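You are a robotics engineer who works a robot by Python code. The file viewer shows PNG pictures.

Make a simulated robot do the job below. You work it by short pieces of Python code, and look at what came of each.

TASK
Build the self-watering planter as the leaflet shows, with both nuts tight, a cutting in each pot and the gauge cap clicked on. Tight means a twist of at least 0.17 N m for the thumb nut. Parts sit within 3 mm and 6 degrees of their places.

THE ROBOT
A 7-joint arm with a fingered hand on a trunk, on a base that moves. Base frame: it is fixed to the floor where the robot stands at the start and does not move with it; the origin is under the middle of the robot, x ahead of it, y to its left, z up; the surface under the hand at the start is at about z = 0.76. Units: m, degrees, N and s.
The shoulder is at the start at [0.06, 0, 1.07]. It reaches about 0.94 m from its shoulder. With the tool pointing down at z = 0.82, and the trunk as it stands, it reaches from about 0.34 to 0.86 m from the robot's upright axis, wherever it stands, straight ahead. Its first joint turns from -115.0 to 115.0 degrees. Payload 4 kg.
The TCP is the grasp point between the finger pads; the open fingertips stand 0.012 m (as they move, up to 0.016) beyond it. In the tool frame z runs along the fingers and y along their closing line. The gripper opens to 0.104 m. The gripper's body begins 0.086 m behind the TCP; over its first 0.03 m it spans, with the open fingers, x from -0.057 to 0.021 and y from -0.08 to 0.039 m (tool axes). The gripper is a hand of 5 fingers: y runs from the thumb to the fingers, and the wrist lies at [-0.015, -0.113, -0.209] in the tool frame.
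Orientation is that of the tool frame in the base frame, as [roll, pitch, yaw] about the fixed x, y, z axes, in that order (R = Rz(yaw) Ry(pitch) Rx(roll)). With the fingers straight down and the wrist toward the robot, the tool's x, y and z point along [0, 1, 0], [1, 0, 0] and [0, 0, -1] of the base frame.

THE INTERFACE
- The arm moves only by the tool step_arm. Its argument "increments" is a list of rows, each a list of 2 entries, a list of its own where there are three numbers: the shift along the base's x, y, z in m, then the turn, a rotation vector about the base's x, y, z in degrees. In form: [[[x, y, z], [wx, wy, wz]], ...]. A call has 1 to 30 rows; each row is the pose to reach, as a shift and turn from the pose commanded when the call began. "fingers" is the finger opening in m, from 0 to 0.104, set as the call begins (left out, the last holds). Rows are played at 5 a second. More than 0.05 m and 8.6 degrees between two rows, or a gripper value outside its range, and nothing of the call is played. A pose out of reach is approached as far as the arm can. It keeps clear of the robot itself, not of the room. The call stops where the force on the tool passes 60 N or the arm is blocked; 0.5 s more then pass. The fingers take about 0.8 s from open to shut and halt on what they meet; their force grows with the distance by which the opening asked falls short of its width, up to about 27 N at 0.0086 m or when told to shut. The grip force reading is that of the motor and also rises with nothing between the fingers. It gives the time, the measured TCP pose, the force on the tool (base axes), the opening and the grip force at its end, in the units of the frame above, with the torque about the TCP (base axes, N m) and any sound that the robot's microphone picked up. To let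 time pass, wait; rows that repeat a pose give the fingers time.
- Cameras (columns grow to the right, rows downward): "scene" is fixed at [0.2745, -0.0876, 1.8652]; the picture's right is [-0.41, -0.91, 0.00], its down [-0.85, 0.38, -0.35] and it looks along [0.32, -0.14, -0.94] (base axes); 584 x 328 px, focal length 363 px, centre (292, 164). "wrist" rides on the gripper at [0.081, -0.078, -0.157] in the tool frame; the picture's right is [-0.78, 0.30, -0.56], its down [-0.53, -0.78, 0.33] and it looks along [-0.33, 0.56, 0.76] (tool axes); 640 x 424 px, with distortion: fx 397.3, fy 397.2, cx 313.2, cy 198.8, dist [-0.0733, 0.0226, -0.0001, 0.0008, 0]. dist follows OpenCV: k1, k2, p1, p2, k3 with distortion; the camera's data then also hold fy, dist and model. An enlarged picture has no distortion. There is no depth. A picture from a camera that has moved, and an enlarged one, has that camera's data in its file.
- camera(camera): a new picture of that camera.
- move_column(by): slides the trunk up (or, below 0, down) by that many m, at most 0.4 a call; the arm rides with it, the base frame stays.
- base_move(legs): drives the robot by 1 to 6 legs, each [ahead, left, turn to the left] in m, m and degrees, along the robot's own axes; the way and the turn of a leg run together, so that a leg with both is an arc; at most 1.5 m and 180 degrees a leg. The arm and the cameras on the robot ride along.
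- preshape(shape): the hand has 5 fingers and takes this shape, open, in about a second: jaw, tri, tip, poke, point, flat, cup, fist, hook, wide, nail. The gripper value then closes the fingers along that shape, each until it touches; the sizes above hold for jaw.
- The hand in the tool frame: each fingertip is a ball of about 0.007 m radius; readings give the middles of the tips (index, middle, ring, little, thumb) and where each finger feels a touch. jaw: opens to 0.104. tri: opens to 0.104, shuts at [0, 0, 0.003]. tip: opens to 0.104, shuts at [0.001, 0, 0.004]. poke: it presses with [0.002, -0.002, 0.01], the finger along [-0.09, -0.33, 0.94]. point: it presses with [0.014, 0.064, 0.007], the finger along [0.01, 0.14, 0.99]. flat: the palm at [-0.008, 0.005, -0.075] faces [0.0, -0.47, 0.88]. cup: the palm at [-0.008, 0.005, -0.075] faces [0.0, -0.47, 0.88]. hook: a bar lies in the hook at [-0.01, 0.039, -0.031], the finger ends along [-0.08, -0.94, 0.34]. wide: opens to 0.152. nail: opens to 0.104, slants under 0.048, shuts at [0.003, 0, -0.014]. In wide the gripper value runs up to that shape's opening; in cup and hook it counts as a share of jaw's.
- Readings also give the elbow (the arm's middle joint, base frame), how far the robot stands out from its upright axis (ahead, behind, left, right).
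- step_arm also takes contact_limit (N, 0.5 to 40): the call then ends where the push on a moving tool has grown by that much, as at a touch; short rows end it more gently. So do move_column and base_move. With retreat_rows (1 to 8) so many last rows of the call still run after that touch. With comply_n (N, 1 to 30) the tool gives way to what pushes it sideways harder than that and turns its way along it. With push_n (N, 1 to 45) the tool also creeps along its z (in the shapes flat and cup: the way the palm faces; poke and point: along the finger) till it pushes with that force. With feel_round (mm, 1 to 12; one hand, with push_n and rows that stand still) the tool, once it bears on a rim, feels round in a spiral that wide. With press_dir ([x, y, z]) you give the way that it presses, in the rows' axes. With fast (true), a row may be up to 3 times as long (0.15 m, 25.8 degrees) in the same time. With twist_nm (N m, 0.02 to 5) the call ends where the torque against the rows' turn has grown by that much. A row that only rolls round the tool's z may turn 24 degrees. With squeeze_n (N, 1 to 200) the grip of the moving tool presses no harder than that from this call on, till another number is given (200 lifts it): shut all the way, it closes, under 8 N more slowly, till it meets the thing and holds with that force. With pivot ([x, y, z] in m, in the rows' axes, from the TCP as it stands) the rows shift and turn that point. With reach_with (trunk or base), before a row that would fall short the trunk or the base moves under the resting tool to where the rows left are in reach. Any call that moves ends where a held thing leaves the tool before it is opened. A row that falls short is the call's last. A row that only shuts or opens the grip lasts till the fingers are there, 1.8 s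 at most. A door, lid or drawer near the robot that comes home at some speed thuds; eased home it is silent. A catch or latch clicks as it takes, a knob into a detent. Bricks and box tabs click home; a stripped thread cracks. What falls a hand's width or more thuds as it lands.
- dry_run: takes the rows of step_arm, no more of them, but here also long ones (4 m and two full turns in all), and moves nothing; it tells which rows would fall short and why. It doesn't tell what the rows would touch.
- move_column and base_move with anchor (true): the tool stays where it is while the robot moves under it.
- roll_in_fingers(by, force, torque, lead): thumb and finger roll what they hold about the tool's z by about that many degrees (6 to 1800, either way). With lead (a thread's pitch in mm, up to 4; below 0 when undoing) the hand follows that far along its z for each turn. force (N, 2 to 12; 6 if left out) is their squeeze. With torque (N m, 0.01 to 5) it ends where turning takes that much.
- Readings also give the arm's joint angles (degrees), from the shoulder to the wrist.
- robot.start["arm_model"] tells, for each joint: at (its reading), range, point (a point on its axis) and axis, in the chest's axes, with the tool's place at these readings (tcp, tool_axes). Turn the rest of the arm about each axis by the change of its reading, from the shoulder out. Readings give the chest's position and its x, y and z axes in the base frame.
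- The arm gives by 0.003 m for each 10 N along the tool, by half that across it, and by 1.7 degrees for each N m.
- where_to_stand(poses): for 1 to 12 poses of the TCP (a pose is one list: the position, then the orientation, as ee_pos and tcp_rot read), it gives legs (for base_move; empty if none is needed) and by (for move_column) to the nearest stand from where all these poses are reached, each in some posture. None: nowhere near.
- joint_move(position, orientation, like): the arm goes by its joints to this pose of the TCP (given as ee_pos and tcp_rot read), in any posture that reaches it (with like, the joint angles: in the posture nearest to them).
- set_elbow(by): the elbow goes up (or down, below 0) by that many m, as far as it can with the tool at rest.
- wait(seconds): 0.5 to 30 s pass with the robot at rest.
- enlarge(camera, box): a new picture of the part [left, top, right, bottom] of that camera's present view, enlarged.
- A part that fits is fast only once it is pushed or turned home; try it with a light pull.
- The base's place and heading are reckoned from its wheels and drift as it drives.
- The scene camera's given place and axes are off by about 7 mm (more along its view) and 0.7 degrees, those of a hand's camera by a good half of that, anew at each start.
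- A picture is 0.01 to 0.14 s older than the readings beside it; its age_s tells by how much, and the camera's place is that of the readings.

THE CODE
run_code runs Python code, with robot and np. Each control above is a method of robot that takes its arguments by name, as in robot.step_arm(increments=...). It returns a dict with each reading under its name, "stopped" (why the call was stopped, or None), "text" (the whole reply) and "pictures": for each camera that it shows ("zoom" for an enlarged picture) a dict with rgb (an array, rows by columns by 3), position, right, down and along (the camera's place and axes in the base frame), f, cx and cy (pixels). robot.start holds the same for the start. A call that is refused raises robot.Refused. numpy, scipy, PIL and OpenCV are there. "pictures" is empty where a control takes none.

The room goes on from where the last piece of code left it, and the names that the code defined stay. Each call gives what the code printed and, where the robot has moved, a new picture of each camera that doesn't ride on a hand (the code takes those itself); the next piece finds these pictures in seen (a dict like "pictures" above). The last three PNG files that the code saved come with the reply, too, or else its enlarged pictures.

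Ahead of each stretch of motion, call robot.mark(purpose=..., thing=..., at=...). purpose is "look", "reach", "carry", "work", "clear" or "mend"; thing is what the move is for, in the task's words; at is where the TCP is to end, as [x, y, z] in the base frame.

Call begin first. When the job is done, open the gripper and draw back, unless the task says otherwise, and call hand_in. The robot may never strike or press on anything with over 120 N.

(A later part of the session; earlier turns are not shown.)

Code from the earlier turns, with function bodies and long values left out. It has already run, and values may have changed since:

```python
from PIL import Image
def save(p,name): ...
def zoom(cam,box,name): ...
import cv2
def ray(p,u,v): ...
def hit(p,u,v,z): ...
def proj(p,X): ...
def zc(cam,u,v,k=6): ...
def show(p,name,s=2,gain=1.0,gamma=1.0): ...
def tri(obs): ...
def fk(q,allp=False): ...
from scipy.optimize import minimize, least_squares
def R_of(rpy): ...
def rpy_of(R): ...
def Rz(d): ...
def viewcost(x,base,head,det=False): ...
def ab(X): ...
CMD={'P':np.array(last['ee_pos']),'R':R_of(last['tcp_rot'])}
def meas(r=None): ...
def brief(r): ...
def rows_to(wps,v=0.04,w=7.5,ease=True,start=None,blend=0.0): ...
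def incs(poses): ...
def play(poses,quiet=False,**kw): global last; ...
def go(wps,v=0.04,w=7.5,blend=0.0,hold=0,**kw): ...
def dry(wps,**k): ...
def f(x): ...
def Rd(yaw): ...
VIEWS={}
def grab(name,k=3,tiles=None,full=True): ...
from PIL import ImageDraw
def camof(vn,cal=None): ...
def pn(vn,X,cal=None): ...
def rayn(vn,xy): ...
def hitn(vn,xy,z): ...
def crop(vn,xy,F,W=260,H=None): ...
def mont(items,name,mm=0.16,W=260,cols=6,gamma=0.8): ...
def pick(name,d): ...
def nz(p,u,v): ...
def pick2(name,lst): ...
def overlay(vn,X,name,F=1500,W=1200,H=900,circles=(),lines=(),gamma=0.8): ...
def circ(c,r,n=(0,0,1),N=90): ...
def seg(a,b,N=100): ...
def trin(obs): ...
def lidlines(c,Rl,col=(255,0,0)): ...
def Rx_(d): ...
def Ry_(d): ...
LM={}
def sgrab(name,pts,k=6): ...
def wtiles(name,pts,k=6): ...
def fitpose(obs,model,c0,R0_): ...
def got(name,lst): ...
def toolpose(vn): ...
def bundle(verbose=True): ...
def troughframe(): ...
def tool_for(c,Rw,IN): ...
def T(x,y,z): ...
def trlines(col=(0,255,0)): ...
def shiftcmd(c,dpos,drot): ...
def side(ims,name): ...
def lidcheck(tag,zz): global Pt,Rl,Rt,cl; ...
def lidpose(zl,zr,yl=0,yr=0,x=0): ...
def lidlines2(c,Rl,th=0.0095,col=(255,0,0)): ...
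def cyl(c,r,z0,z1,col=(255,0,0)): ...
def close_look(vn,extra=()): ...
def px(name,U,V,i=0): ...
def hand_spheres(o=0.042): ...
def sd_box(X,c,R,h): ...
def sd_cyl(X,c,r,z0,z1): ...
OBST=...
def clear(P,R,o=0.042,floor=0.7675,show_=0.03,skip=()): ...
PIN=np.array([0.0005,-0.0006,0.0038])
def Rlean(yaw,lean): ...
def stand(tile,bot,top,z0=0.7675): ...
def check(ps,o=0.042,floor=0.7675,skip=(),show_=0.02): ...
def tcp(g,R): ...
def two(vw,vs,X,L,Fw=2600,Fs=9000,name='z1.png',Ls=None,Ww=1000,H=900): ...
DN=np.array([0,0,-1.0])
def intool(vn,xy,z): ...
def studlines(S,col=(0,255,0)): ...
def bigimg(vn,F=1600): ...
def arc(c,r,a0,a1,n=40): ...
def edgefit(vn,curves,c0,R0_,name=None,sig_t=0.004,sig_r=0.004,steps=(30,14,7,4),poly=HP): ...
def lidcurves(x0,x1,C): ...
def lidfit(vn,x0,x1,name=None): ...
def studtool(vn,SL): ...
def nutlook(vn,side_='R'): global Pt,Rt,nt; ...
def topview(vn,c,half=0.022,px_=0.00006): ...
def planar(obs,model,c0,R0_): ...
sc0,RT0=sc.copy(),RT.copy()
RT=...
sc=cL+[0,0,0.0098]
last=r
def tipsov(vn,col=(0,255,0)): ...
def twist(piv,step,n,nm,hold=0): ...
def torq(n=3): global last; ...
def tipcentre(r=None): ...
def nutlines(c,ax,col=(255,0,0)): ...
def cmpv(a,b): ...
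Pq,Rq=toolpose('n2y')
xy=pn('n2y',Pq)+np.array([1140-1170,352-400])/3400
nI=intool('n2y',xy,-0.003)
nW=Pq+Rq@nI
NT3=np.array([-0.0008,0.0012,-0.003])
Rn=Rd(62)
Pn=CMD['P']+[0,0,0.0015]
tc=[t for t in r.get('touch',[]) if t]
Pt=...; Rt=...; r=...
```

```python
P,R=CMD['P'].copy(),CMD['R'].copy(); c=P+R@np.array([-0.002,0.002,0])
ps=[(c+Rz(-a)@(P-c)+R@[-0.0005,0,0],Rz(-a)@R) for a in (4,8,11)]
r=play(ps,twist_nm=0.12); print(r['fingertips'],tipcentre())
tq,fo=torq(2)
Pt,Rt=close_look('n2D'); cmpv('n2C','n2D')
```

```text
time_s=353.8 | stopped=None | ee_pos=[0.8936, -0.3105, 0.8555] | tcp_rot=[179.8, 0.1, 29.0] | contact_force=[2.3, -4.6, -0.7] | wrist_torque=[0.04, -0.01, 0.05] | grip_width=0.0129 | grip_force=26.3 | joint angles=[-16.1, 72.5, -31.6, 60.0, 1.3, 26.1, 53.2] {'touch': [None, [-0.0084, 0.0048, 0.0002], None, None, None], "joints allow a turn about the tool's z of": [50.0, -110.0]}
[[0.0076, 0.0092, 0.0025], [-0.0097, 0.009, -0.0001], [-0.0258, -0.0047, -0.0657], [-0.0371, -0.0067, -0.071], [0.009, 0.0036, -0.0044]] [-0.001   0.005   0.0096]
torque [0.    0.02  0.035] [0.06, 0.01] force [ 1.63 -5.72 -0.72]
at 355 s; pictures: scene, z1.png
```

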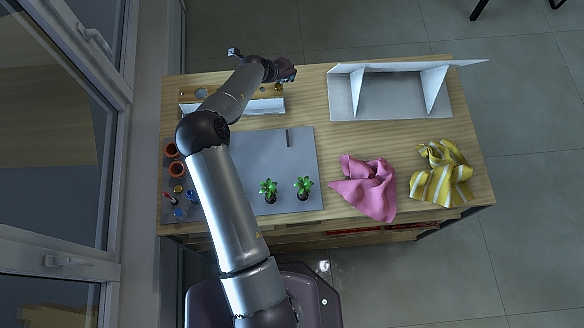

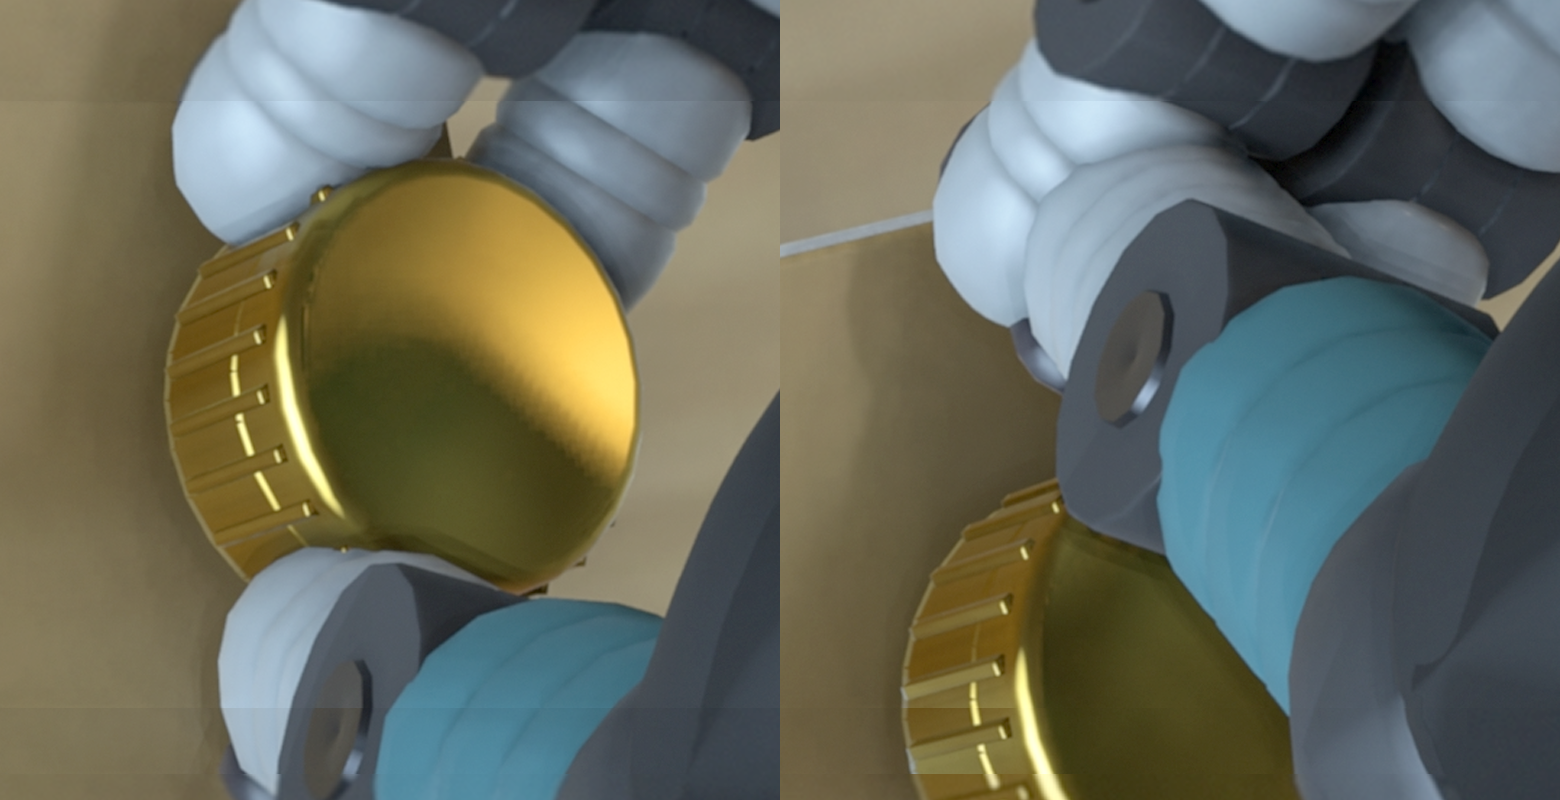

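```python
P,R=CMD['P'].copy(),CMD['R'].copy()
robot.mark(purpose='clear',thing='thumb nut',at=(P+[0,0,0.03]).tolist())
r=play([(P+R@[0,0.002,-0.002],R),(P+R@[0,0.003,-0.009],R),(P+R@[0,0.002,-0.02],R)],squeeze_n=4)
Pn=P+R@[0,-0.012,-0.034]
r=go([(Pn,Rd(50))],w=7.5,fingers=0.06,hold=1)
Pt,Rt=close_look('n2E',[T(-0.09,0,0.01),T(-0.05,0,0.01)])
sgrab('scene23',[T(0.1557,0,0),T(-0.1557,0,0),sc])
c_,R_=lidpose(0.0098,0.0098)
studs=[(circ(T(s,0,0),0.002),(0,255,0)) for s in (0.1557,-0.1557)]
overlay('scene23',sc+[0,0,-0.02],'z2.png',F=4400,W=1560,H=600,lines=lidlines2(c_,R_,0.0098)+studs);
overlay('n2E',Pt+Rt@[0.015,0,0.03],'z1.png',F=2200,W=1300,H=1000);
```

```text
time_s=355.7 | stopped=stopped in row 1: the held thing left the tool; the commanded pose is now the measured one | ee_pos=[0.895, -0.3107, 0.8578] | tcp_rot=[179.5, 0.0, 29.0] | contact_force=[1.0, -2.9, -0.3] | wrist_torque=[0.0, 0.0, 0.05] | grip_width=0.0011 | grip_force=14.7 | joint angles=[-15.9, 72.6, -31.7, 59.5, 1.3, 26.3, 53.2] {"joints allow a turn about the tool's z of": [50.0, -110.0], 'stopped in row 1': 'the held thing left the tool; the commanded pose is now the measured one'}
time_s=357.1 | stopped=None | ee_pos=[0.8878, -0.2954, 0.8878] | tcp_rot=[-180.0, -0.1, 49.9] | contact_force=[0.7, -1.1, -0.1] | wrist_torque=[-0.02, -0.01, -0.01] | grip_width=0.0597 | grip_force=0.1 | joint angles=[-6.4, 62.2, -15.0, 68.7, -4.2, 15.6, 28.2] {"joints allow a turn about the tool's z of": [80.0, -90.0]}
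at 357 s; pictures: scene, z2.png, z1.png
```

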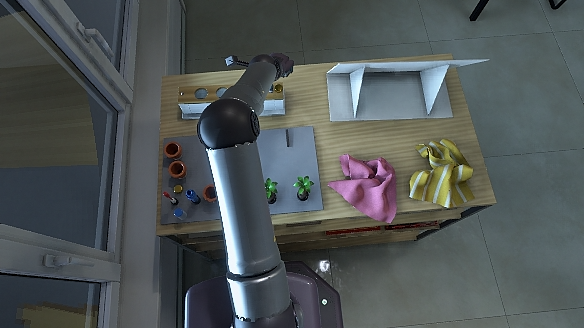

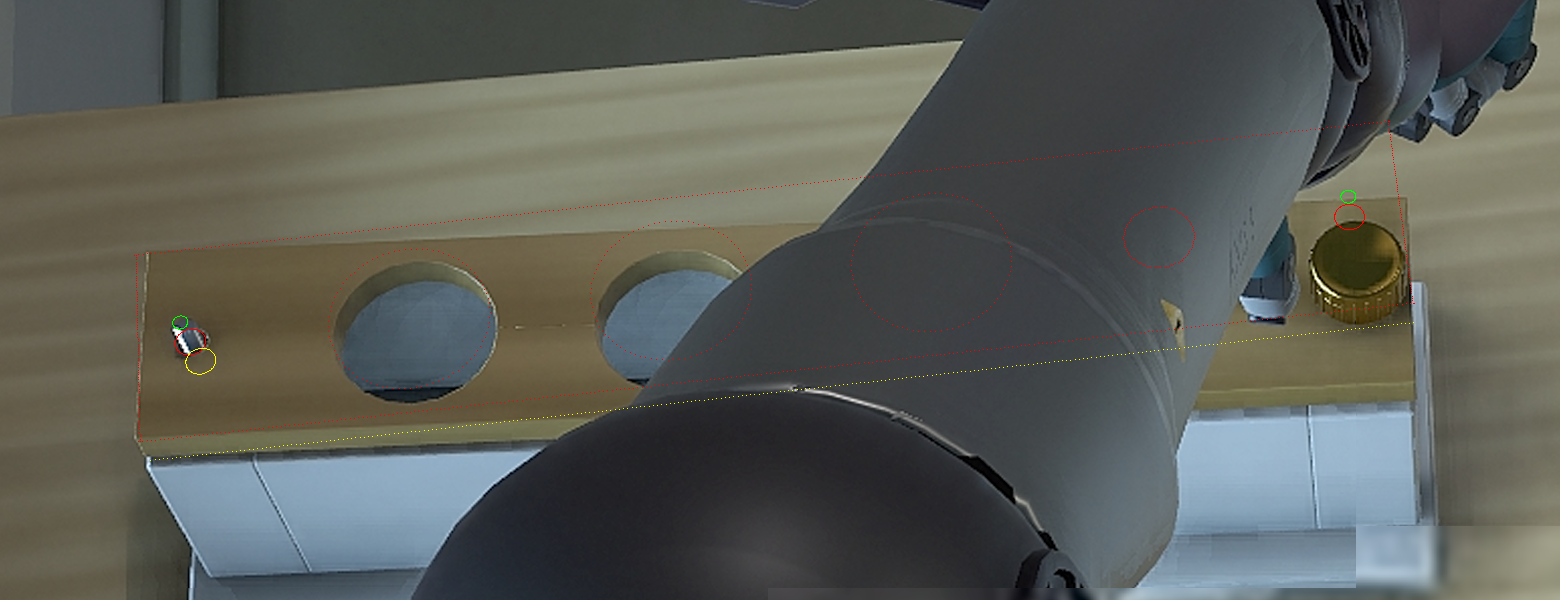

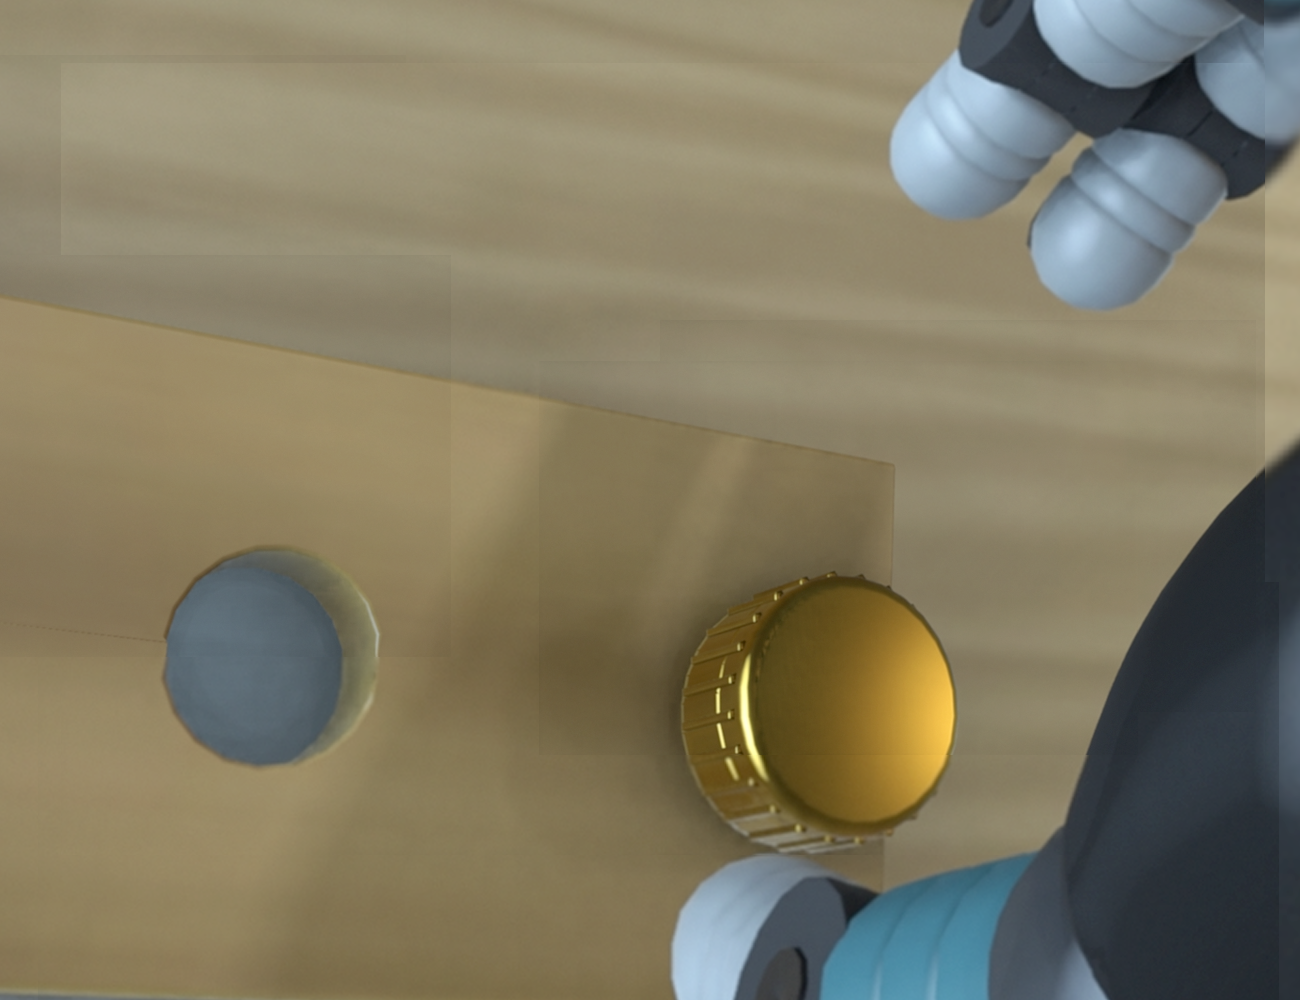

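```python
Xn=hitn(*px('z1.png',848,706),0.8575); print(Xn)
cL,RTn=planar(got('z2.png',[(0,'sL',180,321),(0,'h1r',497,326),(0,'lFL',147,253),(0,'lNL',137,437),(0,'lFR',1407,198),(0,'lNR',1415,381)]),LM,T(0,0,0.0098),RT)
def topv(vn,c,half=0.032,px_=0.00008):
    n=int(2*half/px_); s=(np.arange(n)-n/2)*px_; gx,gy=np.meshgrid(s,s)
    X=np.array(c)-gx[...,None]*RT0[:,0]-gy[...,None]*RT0[:,1]; xy=pn(vn,X); c0=xy.reshape(-1,2).mean(0); F=2400
    W=int(np.abs(xy-c0).max()*2*F)+10; a=crop(vn,c0,F,W,W)
    return cv2.remap(a,((xy[...,0]-c0[0])*F+W/2-0.5).astype(np.float32),((xy[...,1]-c0[1])*F+W/2-0.5).astype(np.float32),cv2.INTER_CUBIC)
ims=[Image.fromarray(topv('n2r',[0.8945,-0.307,0.857],0.026,0.00007)),Image.fromarray(topv('n2E',[Xn[0],Xn[1],0.857],0.026,0.00007))]
side(ims,'z1.png')
print(rpy_of(RT),rpy_of(RTn),rpy_of(RT0))
```

```text
[ 0.8746 -0.2987  0.8575]
res [ 0.74  0.14  0.17  0.51 -0.03 -0.73 -0.64  0.25 -0.32 -0.43  0.08  0.27] moved [-0.0109  0.003  -4.2975]
[180.      0.     73.898] [180.       0.      69.6005] [180.       0.      69.2583]
at 357 s; pictures: z1.png
```

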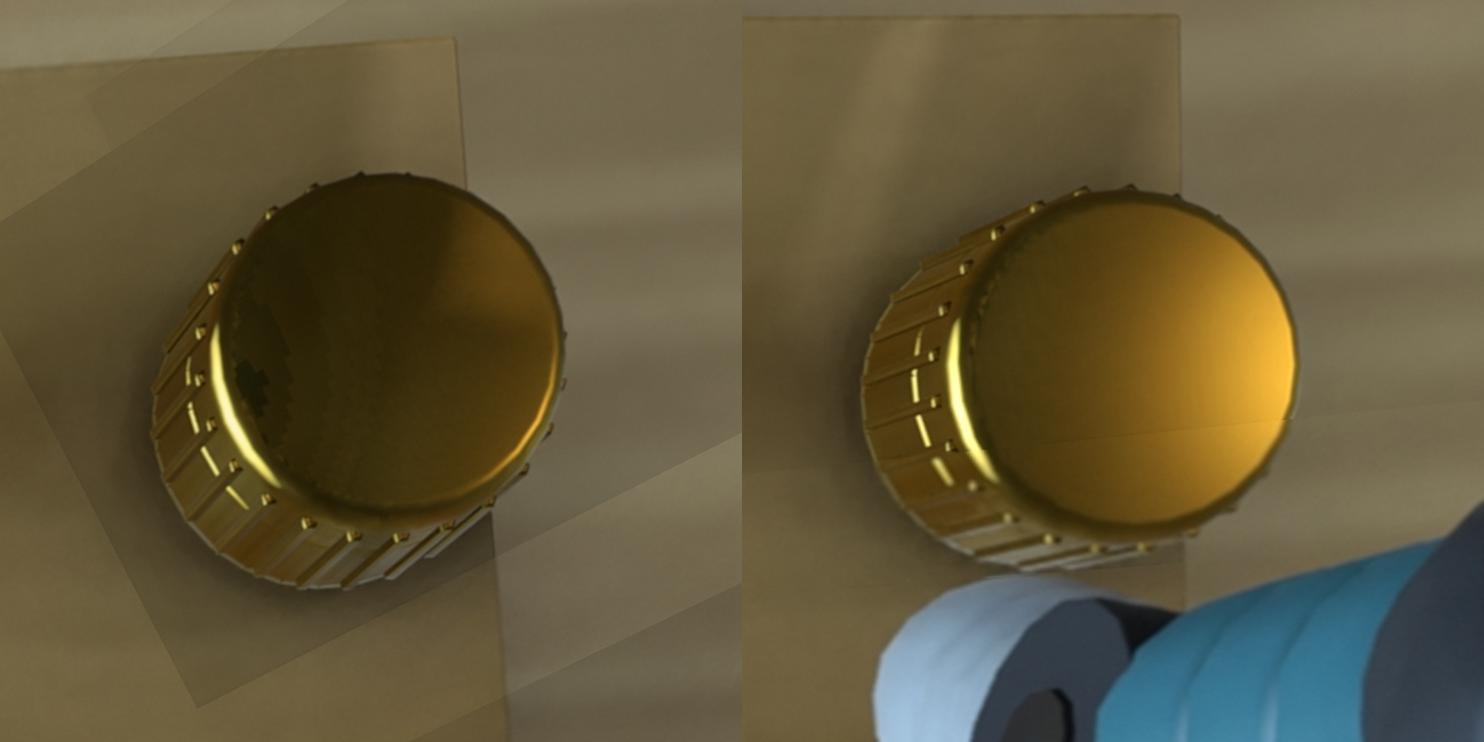

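```python
def phase(pts,edge):
    p=np.array(pts,float); k=np.arange(len(p))
    f=lambda x:(np.c_[x[0]+x[2]*np.cos(np.radians(x[3]-15*k)),x[1]+x[2]*np.sin(np.radians(x[3]-15*k))]-p).ravel()
    s=least_squares(f,[p[:,0].mean()+100,360,185,230]); print(s.x,np.abs(s.fun).max()); return (s.x[3]-edge)%15
print(phase([(271,214),(237,246),(213,288),(200,332),(200,379),(211,426),(234,467),(267,499),(308,524),(353,537),(401,538),(447,527)],-4.02))
print(phase([(1081,191),(1035,209),(997,233),(965,268),(943,310),(934,356),(935,402),(949,448),(974,487),(1009,519),(1051,538),(1098,548),(1143,547)],-0.26))
RT=RTn; sc=cL+[0,0,0.0098]; LC0=cL; print(T(-0.1557,0,0),T(0.1557,0,0))
```

```text
[379.2116 358.2989 180.8367 233.2284] 1.35526239618423
12.248365843169864
[1112.0786  370.3135  179.6579  259.7886] 2.5013292213539557
5.048583893912394
[ 0.8738 -0.2997  0.8515] [ 0.9824 -0.0078  0.8515]
at 357 s; pictures: none, as the robot has not moved
```

```python
OBST['trough']=lambda X:sd_box(X,T(0,0,0.0495),RT,np.array([0.17,0.031,0.039]))
nR=np.array([Xn[0],Xn[1],0.8505])
for yaw,ln in ((78,50),(60,50),(78,56),(60,56)):
    R_=Rlean(yaw,ln); print(yaw,ln,clear(tcp(nR,R_),R_,o=0.04,show_=0.04))
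    S,rr=hand_spheres(0.04); X=tcp(nR,R_)+S@R_.T; dd=OBST['trough'](X)-rr; print('  w/o tips',np.sort(np.r_[dd[2:12],dd[14:]])[:3])
RL=Rlean(78,52)
print(robot.dry_run(increments=incs([(tcp(nR+[0,0,0.03],Rlean(66,25)),Rlean(66,25)),(tcp(nR,RL),RL),(tcp(nR,Rlean(55,52)),Rlean(55,52))]))['text'])
```

```text
78 50 {'trough': 1}
  w/o tips [0.0088 0.0094 0.0127]
60 50 {'trough': 1}
  w/o tips [0.0093 0.0094 0.0116]
78 56 {'trough': 1}
  w/o tips [0.0076 0.0083 0.0101]
60 56 {'trough': 1}
  w/o tips [0.0081 0.0083 0.0089]
every row is in reach
fingertips at the last pose, as now bent (base frame): [[0.907, -0.315, 0.843], [0.901, -0.324, 0.857], [0.886, -0.269, 0.906], [0.885, -0.27, 0.919], [0.843, -0.276, 0.851]]
at 357 s; pictures: scene
```

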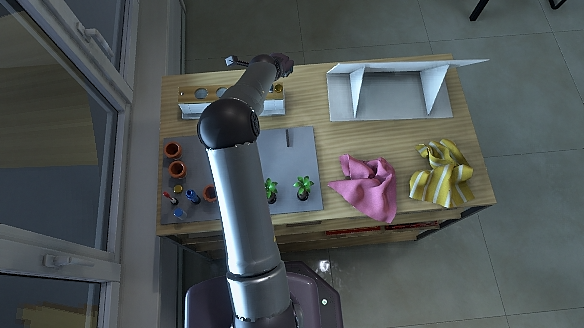

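```python
import inspect
RL=Rlean(78,52)
pre=tcp(nR,RL)-RL[:,2]*0.028
wps=[(pre+[0,0,0.006],RL),(tcp(nR,RL)-RL[:,2]*0.004+[0,0,0.004],RL)]
ps=rows_to(wps,v=0.012,w=7,blend=0.6)
print(len(ps),check(ps,o=0.042,skip=('trough',)))
print(check(ps,o=0.042))
dry(wps,v=0.012,w=7)
```

```text
12 {}
{'trough': 7}
every row is in reach
fingertips at the last pose, as now bent (base frame): [[0.912, -0.298, 0.849], [0.91, -0.309, 0.863], [0.874, -0.263, 0.912], [0.873, -0.265, 0.925], [0.838, -0.287, 0.857]]
at 357 s; pictures: scene
```

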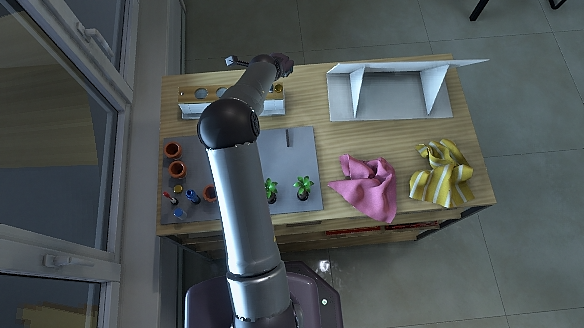

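```python
robot.mark(purpose='reach',thing='thumb nut',at=tcp(nR,RL).round(4).tolist())
last=robot.preshape(shape='tip'); brief(last)
r=play(ps,fingers=0.04,squeeze_n=20)
print(r['fingertips'])
Pt,Rt=close_look('w70',[nR]); sgrab('scene24',[nR])
print(Pt+Rt@PIN, nR)
ntop=np.array([0.8738,-0.2997,0.8575])
L=nutlines(ntop,DN)+tipsov('w70')
two('w70','scene24',nR,L,Fw=2200)
```

```text
time_s=358.0 | stopped=None | ee_pos=[0.8875, -0.2956, 0.8877] | tcp_rot=[-179.7, -0.1, 49.8] | contact_force=[-0.1, -0.1, -0.1] | wrist_torque=[-0.05, -0.03, 0.0] | grip_width=0.0908 | grip_force=0.1 | joint angles=[-6.3, 62.2, -14.9, 68.7, -4.2, 15.6, 28.3] 
time_s=361.1 | stopped=None | ee_pos=[0.8752, -0.2935, 0.8581] | tcp_rot=[-179.9, 51.9, 77.9] | contact_force=[0.0, 0.2, 0.8] | wrist_torque=[0.0, -0.02, 0.01] | grip_width=0.0394 | grip_force=0.0 | joint angles=[-39.1, 85.7, -55.0, 70.6, -21.0, 12.3, 35.9] {"joints allow a turn about the tool's z of": [80.0, -90.0]}
[[0.0001, 0.0267, 0.0042], [-0.0094, -0.0041, -0.047], [-0.0248, -0.0074, -0.0557], [-0.0357, -0.0072, -0.0613], [-0.0001, -0.0285, 0.0027]]
[ 0.8744 -0.2938  0.8555] [ 0.8746 -0.2987  0.8505]
at 361 s; pictures: scene, z1.png
```

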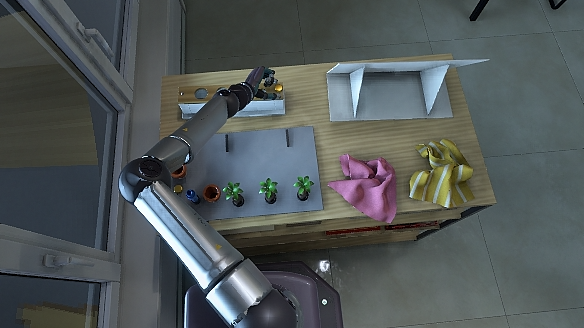

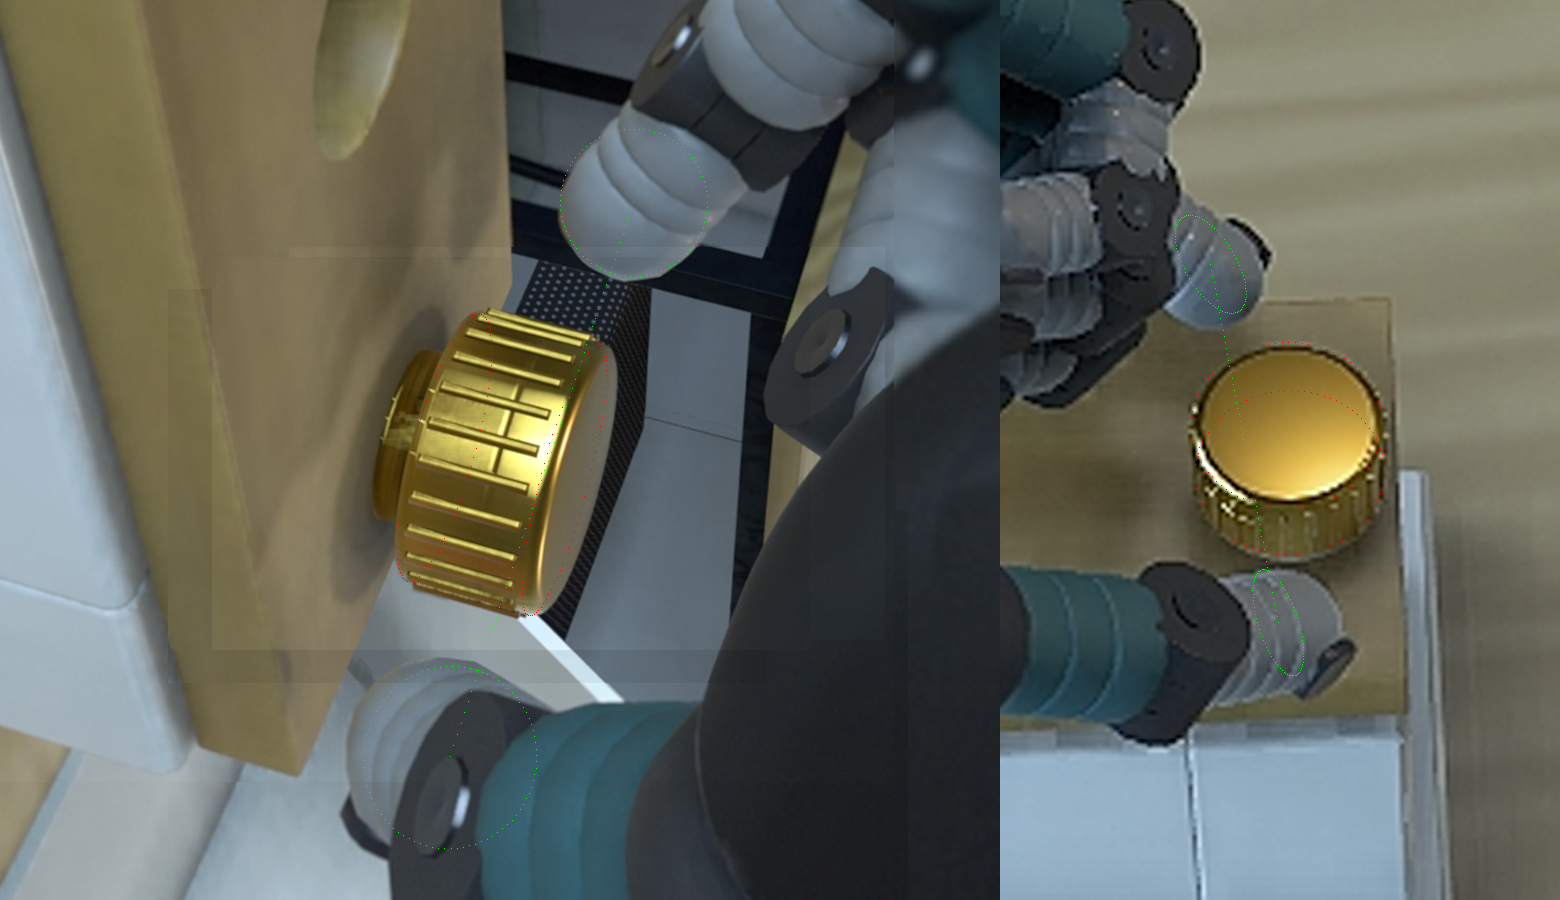

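```python
g=Pt+Rt@PIN
d=np.array([0.8738,-0.2999,0.851])-g
print(d)
P1=CMD['P']+d
r=play([(CMD['P']+d*0.5,RL),(P1,RL),(P1,RL)],contact_limit=3)
if not r['stopped']:
    r=play([(P1,RL)]*3,fingers=0.0,squeeze_n=20)
    print(r['fingertips'])
Pt,Rt=close_look('w71',[nR]); sgrab('scene25',[nR])
print(Pt+Rt@PIN)
two('w71','scene25',nR,nutlines(ntop,DN)+tipsov('w71'),Fw=2200)
```

```text
[-0.0006 -0.0061 -0.0045]
time_s=362.0 | stopped=None | ee_pos=[0.8747, -0.2986, 0.8531] | tcp_rot=[-179.8, 52.0, 77.8] | contact_force=[-0.7, 0.4, -1.0] | wrist_torque=[-0.01, -0.01, -0.02] | grip_width=0.0394 | grip_force=0.1 | joint angles=[-38.3, 86.5, -55.1, 69.9, -20.9, 12.0, 36.1] {"joints allow a turn about the tool's z of": [80.0, -90.0]}
time_s=364.2 | stopped=None | ee_pos=[0.876, -0.3011, 0.8549] | tcp_rot=[179.6, 52.0, 77.2] | contact_force=[-0.6, -2.1, -1.5] | wrist_torque=[0.06, 0.08, 0.06] | grip_width=0.0185 | grip_force=19.8 | joint angles=[-38.3, 86.6, -55.4, 70.0, -20.9, 11.9, 36.2] {'mean force': [-0.45, -1.68, 2.99], 'touch': [[0.0009, 0.0114, 0.0027], None, None, None, [0.0005, -0.0118, 0.0019]], "joints allow a turn about the tool's z of": [80.0, -90.0]}
[[0.0023, 0.0169, 0.0043], [-0.0092, -0.0031, -0.0581], [-0.0244, -0.0051, -0.064], [-0.0364, -0.0075, -0.0705], [-0.0014, -0.0169, 0.0029]]
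[ 0.8749 -0.3008  0.852 ]
at 364 s; pictures: scene, z1.png
```

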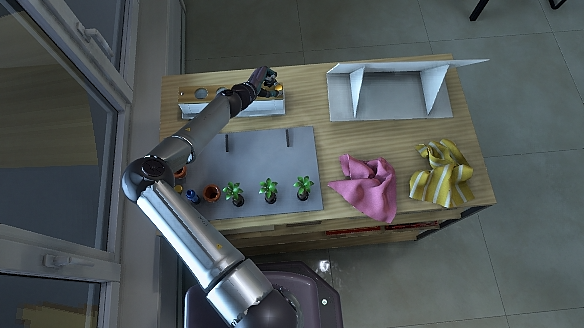

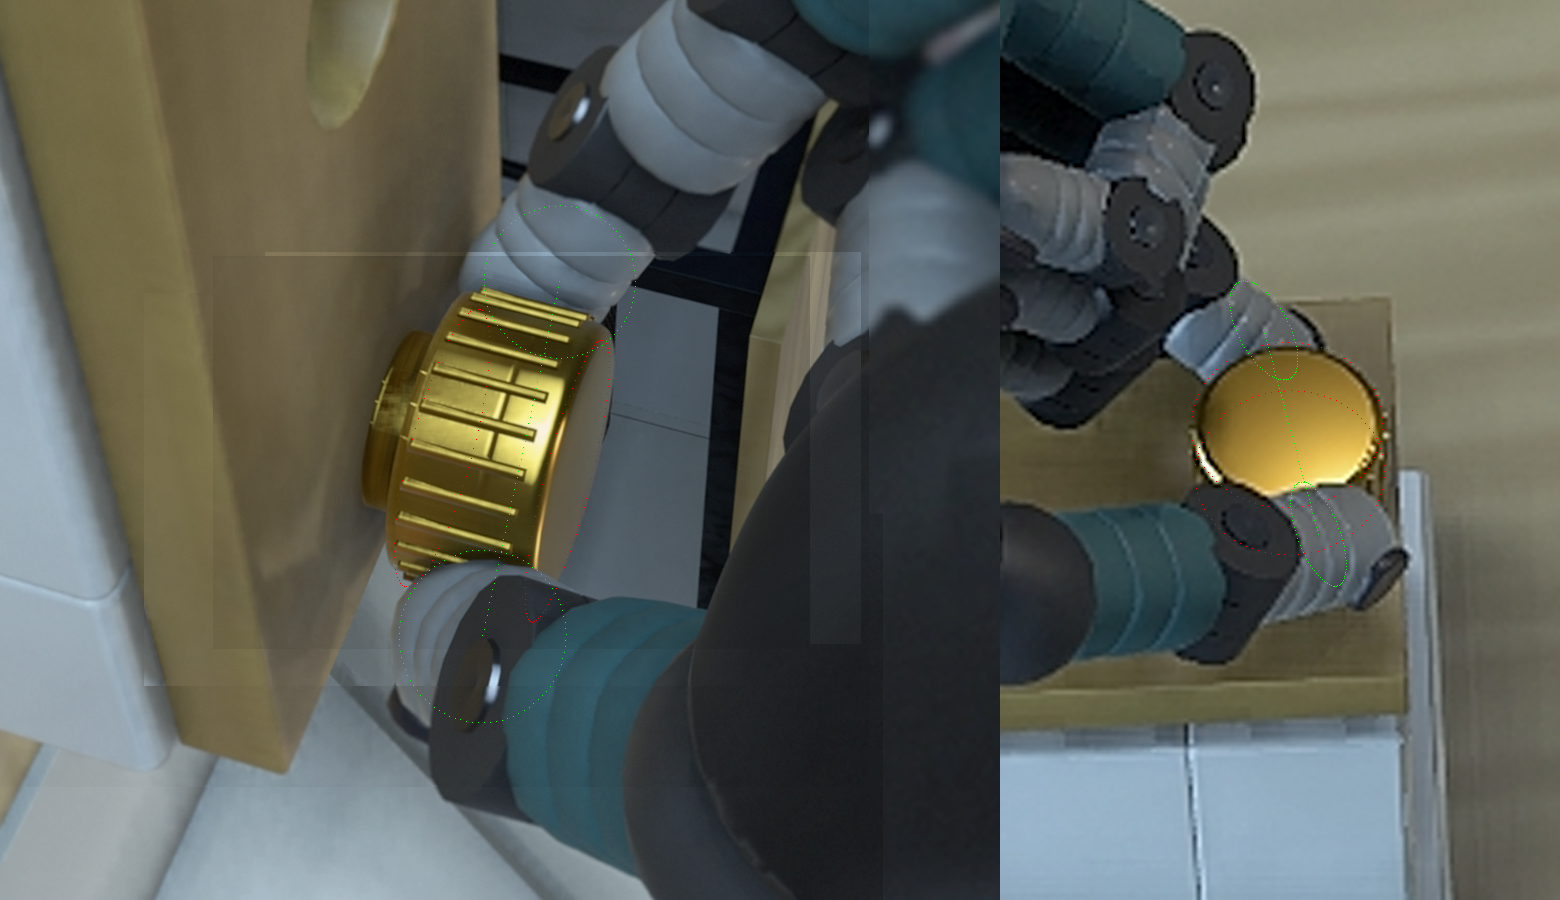

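```python
robot.mark(purpose='work',thing='thumb nut',at=CMD['P'].round(4).tolist())
T0,F0=torq(2)
r=twist(PIN,1.0,14,0.26,hold=0)
print(r['fingertips'])
T1,F1=torq(2)
Pt,Rt=close_look('w72',[nR]); sgrab('scene26',[nR])
print(Pt+Rt@PIN, rpy_of(Rt))
two('w72','scene26',nR,nutlines(ntop,DN)+tipsov('w72'),Fw=2200)
```

```text
torque [-0.025  0.02   0.055] [0.08, 0.03] force [-1.24 -3.6   4.57]
time_s=370.1 | stopped=None | ee_pos=[0.8761, -0.298, 0.8566] | tcp_rot=[-179.5, 52.3, 64.8] | contact_force=[-0.7, 0.8, 4.4] | wrist_torque=[0.02, 0.09, 0.09] | grip_width=0.0193 | grip_force=19.9 | joint angles=[-33.9, 86.8, -51.0, 57.7, -17.5, 32.4, 35.3] {'touch': [[0.0042, 0.0119, 0.0048], None, None, None, [0.0042, -0.0131, 0.0045]], "joints allow a turn about the tool's z of": [50.0, -80.0]}
[[0.0048, 0.0152, 0.0046], [-0.0086, -0.003, -0.059], [-0.0255, -0.004, -0.067], [-0.0373, -0.0051, -0.0707], [0.005, -0.0156, 0.0026]]
torque [-0.015  0.04   0.045] [0.04, 0.05] force [-0.33  1.32  4.23]
[ 0.8751 -0.2998  0.8537] [-179.4057   52.2871   64.7593]
at 371 s; pictures: scene, z1.png
```

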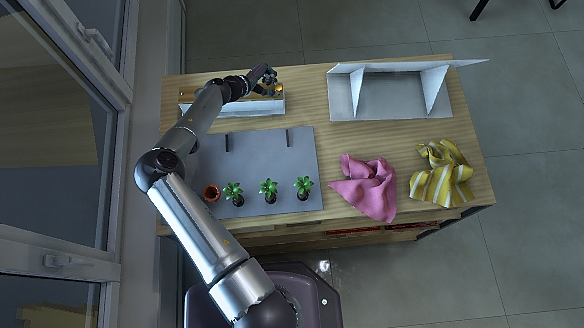

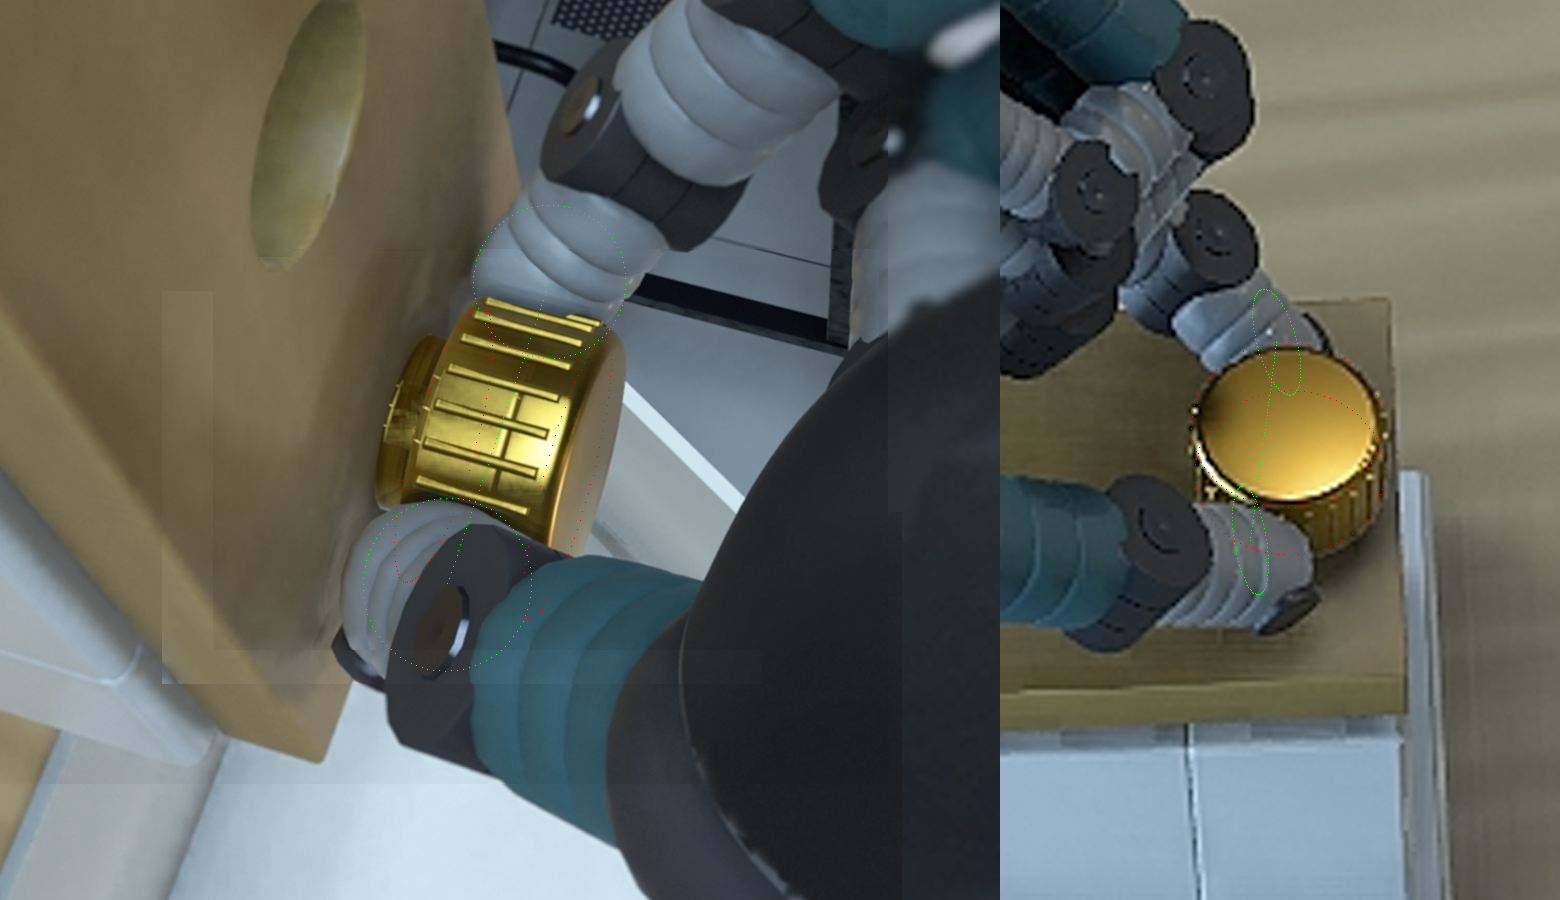

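```python
ims=[overlay(v,ntop,None,F=14000,W=520,H=620) for v in ('scene24','scene25','scene26')]
side(ims,'z1.png')
```

```text
at 371 s; pictures: z1.png
```

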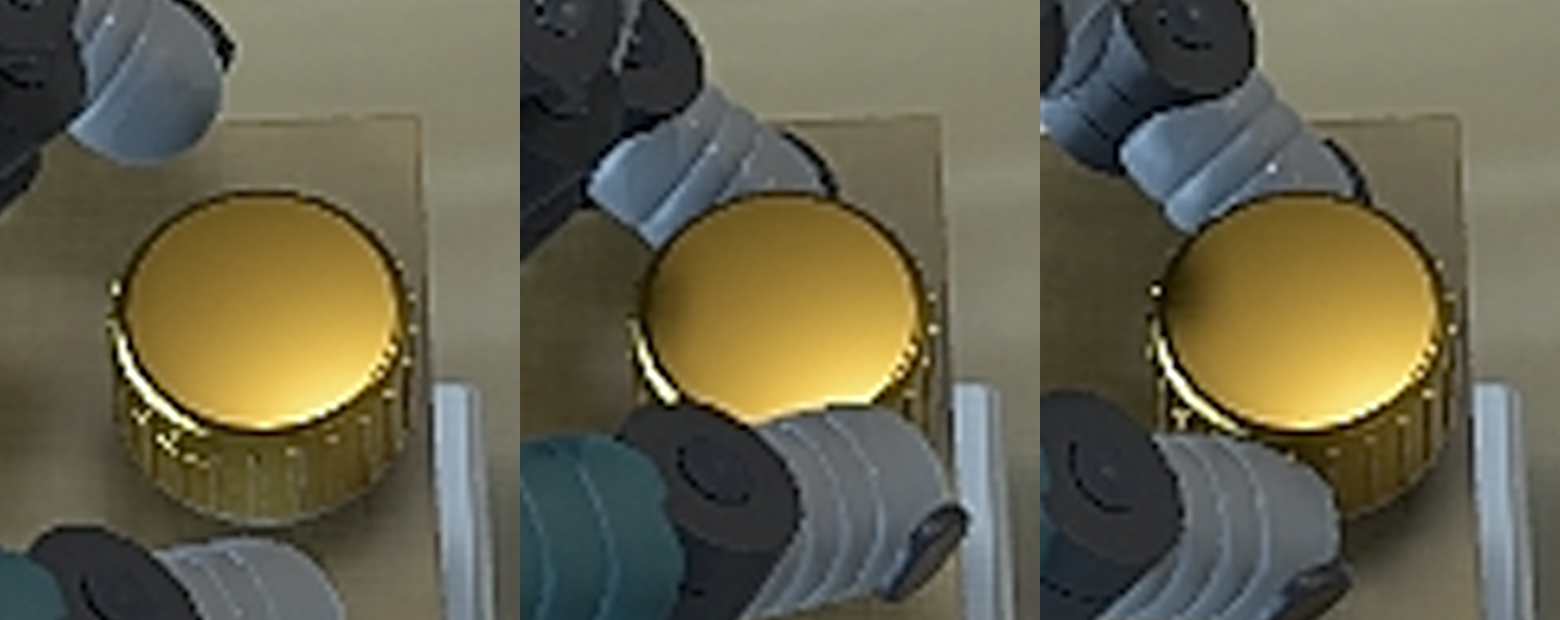

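```python
ks=[k for k in VIEWS if k.startswith('w')]
for k in ks[-22:]:
    P_,R_=toolpose(k); print(k,P_.round(4),np.round(rpy_of(R_),1))
sel=ks[-13:-3]
print(sel)
ims=[]
for v in sel:
    Pq,Rq=toolpose(v); im=overlay(v,Pq,None,F=1500,W=310,H=420,gamma=0.7); ImageDraw.Draw(im).text((5,5),v,fill=(255,0,0)); ims.append(im)
M=Image.new('RGB',(1550,840))
for i,im in enumerate(ims): M.paste(im,(310*(i%5),420*(i//5)))
M.save('z1.png')
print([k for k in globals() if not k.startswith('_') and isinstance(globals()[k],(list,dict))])
```

```text
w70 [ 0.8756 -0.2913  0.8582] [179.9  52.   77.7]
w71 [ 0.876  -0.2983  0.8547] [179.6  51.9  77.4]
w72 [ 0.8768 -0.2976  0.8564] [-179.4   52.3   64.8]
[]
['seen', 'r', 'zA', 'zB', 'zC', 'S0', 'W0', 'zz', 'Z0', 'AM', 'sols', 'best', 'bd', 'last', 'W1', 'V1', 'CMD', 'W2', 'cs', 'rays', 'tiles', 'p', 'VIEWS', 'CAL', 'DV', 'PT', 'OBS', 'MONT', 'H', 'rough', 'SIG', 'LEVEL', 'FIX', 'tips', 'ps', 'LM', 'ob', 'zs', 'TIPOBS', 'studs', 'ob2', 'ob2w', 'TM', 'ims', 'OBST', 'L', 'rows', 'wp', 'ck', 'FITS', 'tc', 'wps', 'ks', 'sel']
at 371 s; pictures: z1.png
```

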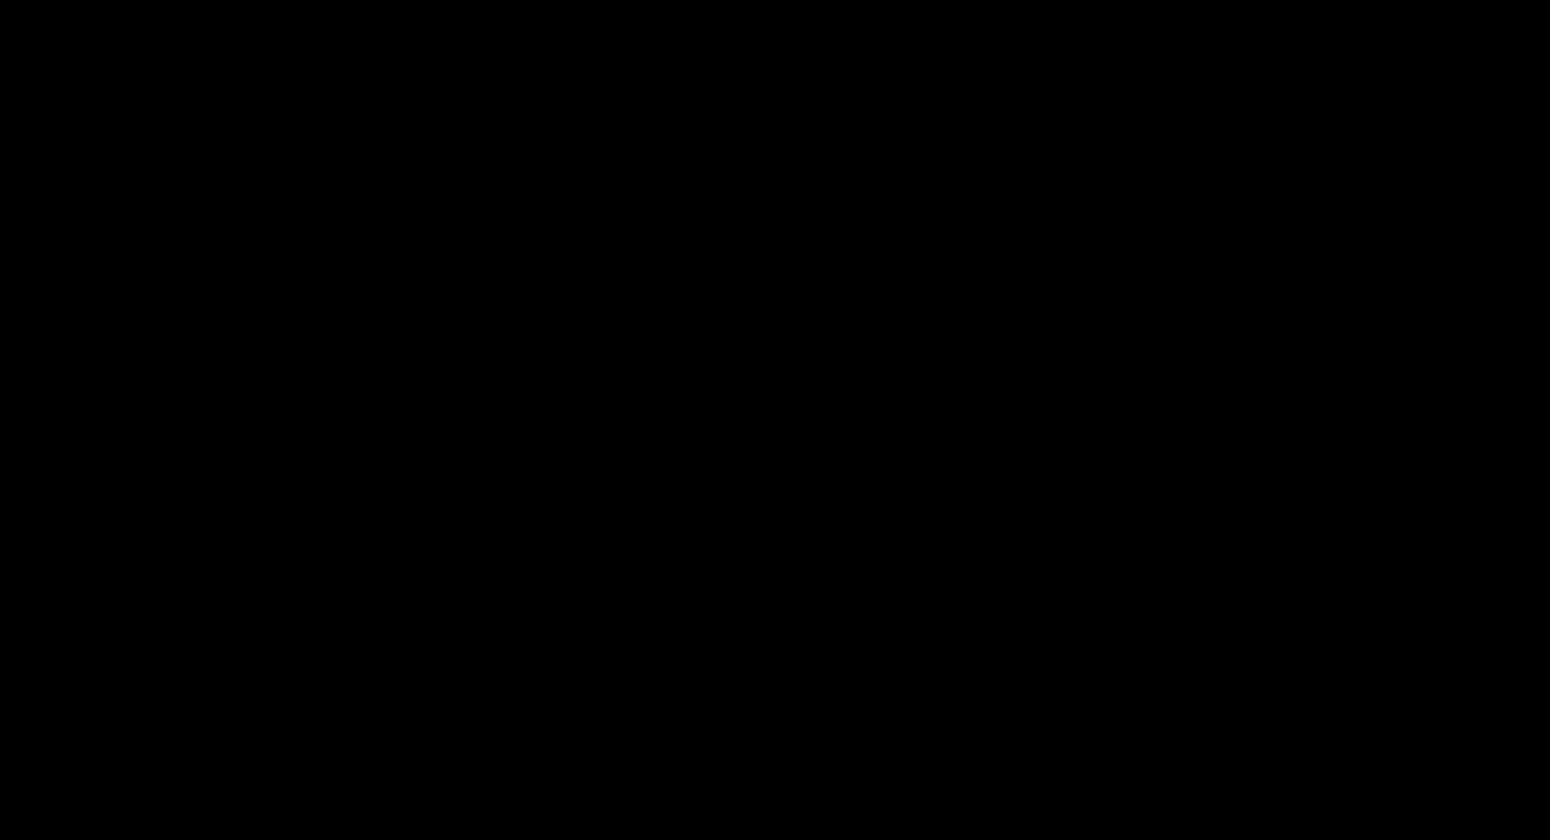

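```python
ks=[k for k in VIEWS if not k.startswith('scene')]
for k in ks[-22:]:
    P_,R_=toolpose(k); print(k,P_.round(4),np.round(rpy_of(R_),1))
sel=ks[-15:-3]
ims=[]
for v in sel:
    Pq,Rq=toolpose(v); im=overlay(v,Pq,None,F=1500,W=390,H=390,gamma=0.7); ImageDraw.Draw(im).text((5,5),v,fill=(255,0,0)); ims.append(im)
M=Image.new('RGB',(1560,1170))
for i,im in enumerate(ims): M.paste(im,(390*(i%4),390*(i//4)))
M.save('z1.png')
```

```text
n2m [ 0.8734 -0.3032  0.8546] [179.9   0.   57.5]
n2n [ 0.8761 -0.2979  0.8524] [178.8   2.3  71.4]
n2o [ 0.8845 -0.295   0.8575] [-180.     0.    70.9]
n2p [ 0.8846 -0.2891  0.8567] [-180.    -0.1   71. ]
n2q [ 0.8866 -0.2899  0.8575] [180.   -0.2  71.2]
n2r [ 0.8961 -0.3093  0.8885] [180.   -0.1  71.1]
n2s [ 0.894  -0.3044  0.8565] [-179.9   -0.2   71. ]
n2t [ 0.8937 -0.3041  0.8562] [-179.9   -0.2   71.1]
n2u [ 0.8972 -0.3017  0.8573] [179.7  -0.   38.5]
n2v [ 0.8932 -0.3083  0.8546] [-180.     0.4   59.9]
n2w [ 0.8935 -0.3098  0.8556] [179.9   0.4  59.8]
n2x [ 0.893  -0.3084  0.8539] [179.7   0.   52.1]
n2y [ 0.8911 -0.3108  0.853 ] [179.7   0.2  38. ]
n2z [ 0.8942 -0.3043  0.8561] [-179.9    0.1   62. ]
n2A [ 0.8924 -0.307   0.8527] [-180.    -0.1   61.9]
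n2B [ 0.8918 -0.3068  0.8548] [-179.9   -0.1   61.9]
n2C [ 0.8941 -0.3052  0.854 ] [179.6  -0.3  40.5]
n2D [ 0.8933 -0.312   0.8565] [179.5   0.1  28.9]
n2E [ 0.8886 -0.2947  0.8876] [180.   -0.1  49.9]
w70 [ 0.8756 -0.2913  0.8582] [179.9  52.   77.7]
w71 [ 0.876  -0.2983  0.8547] [179.6  51.9  77.4]
w72 [ 0.8768 -0.2976  0.8564] [-179.4   52.3   64.8]
at 371 s; pictures: z1.png
```

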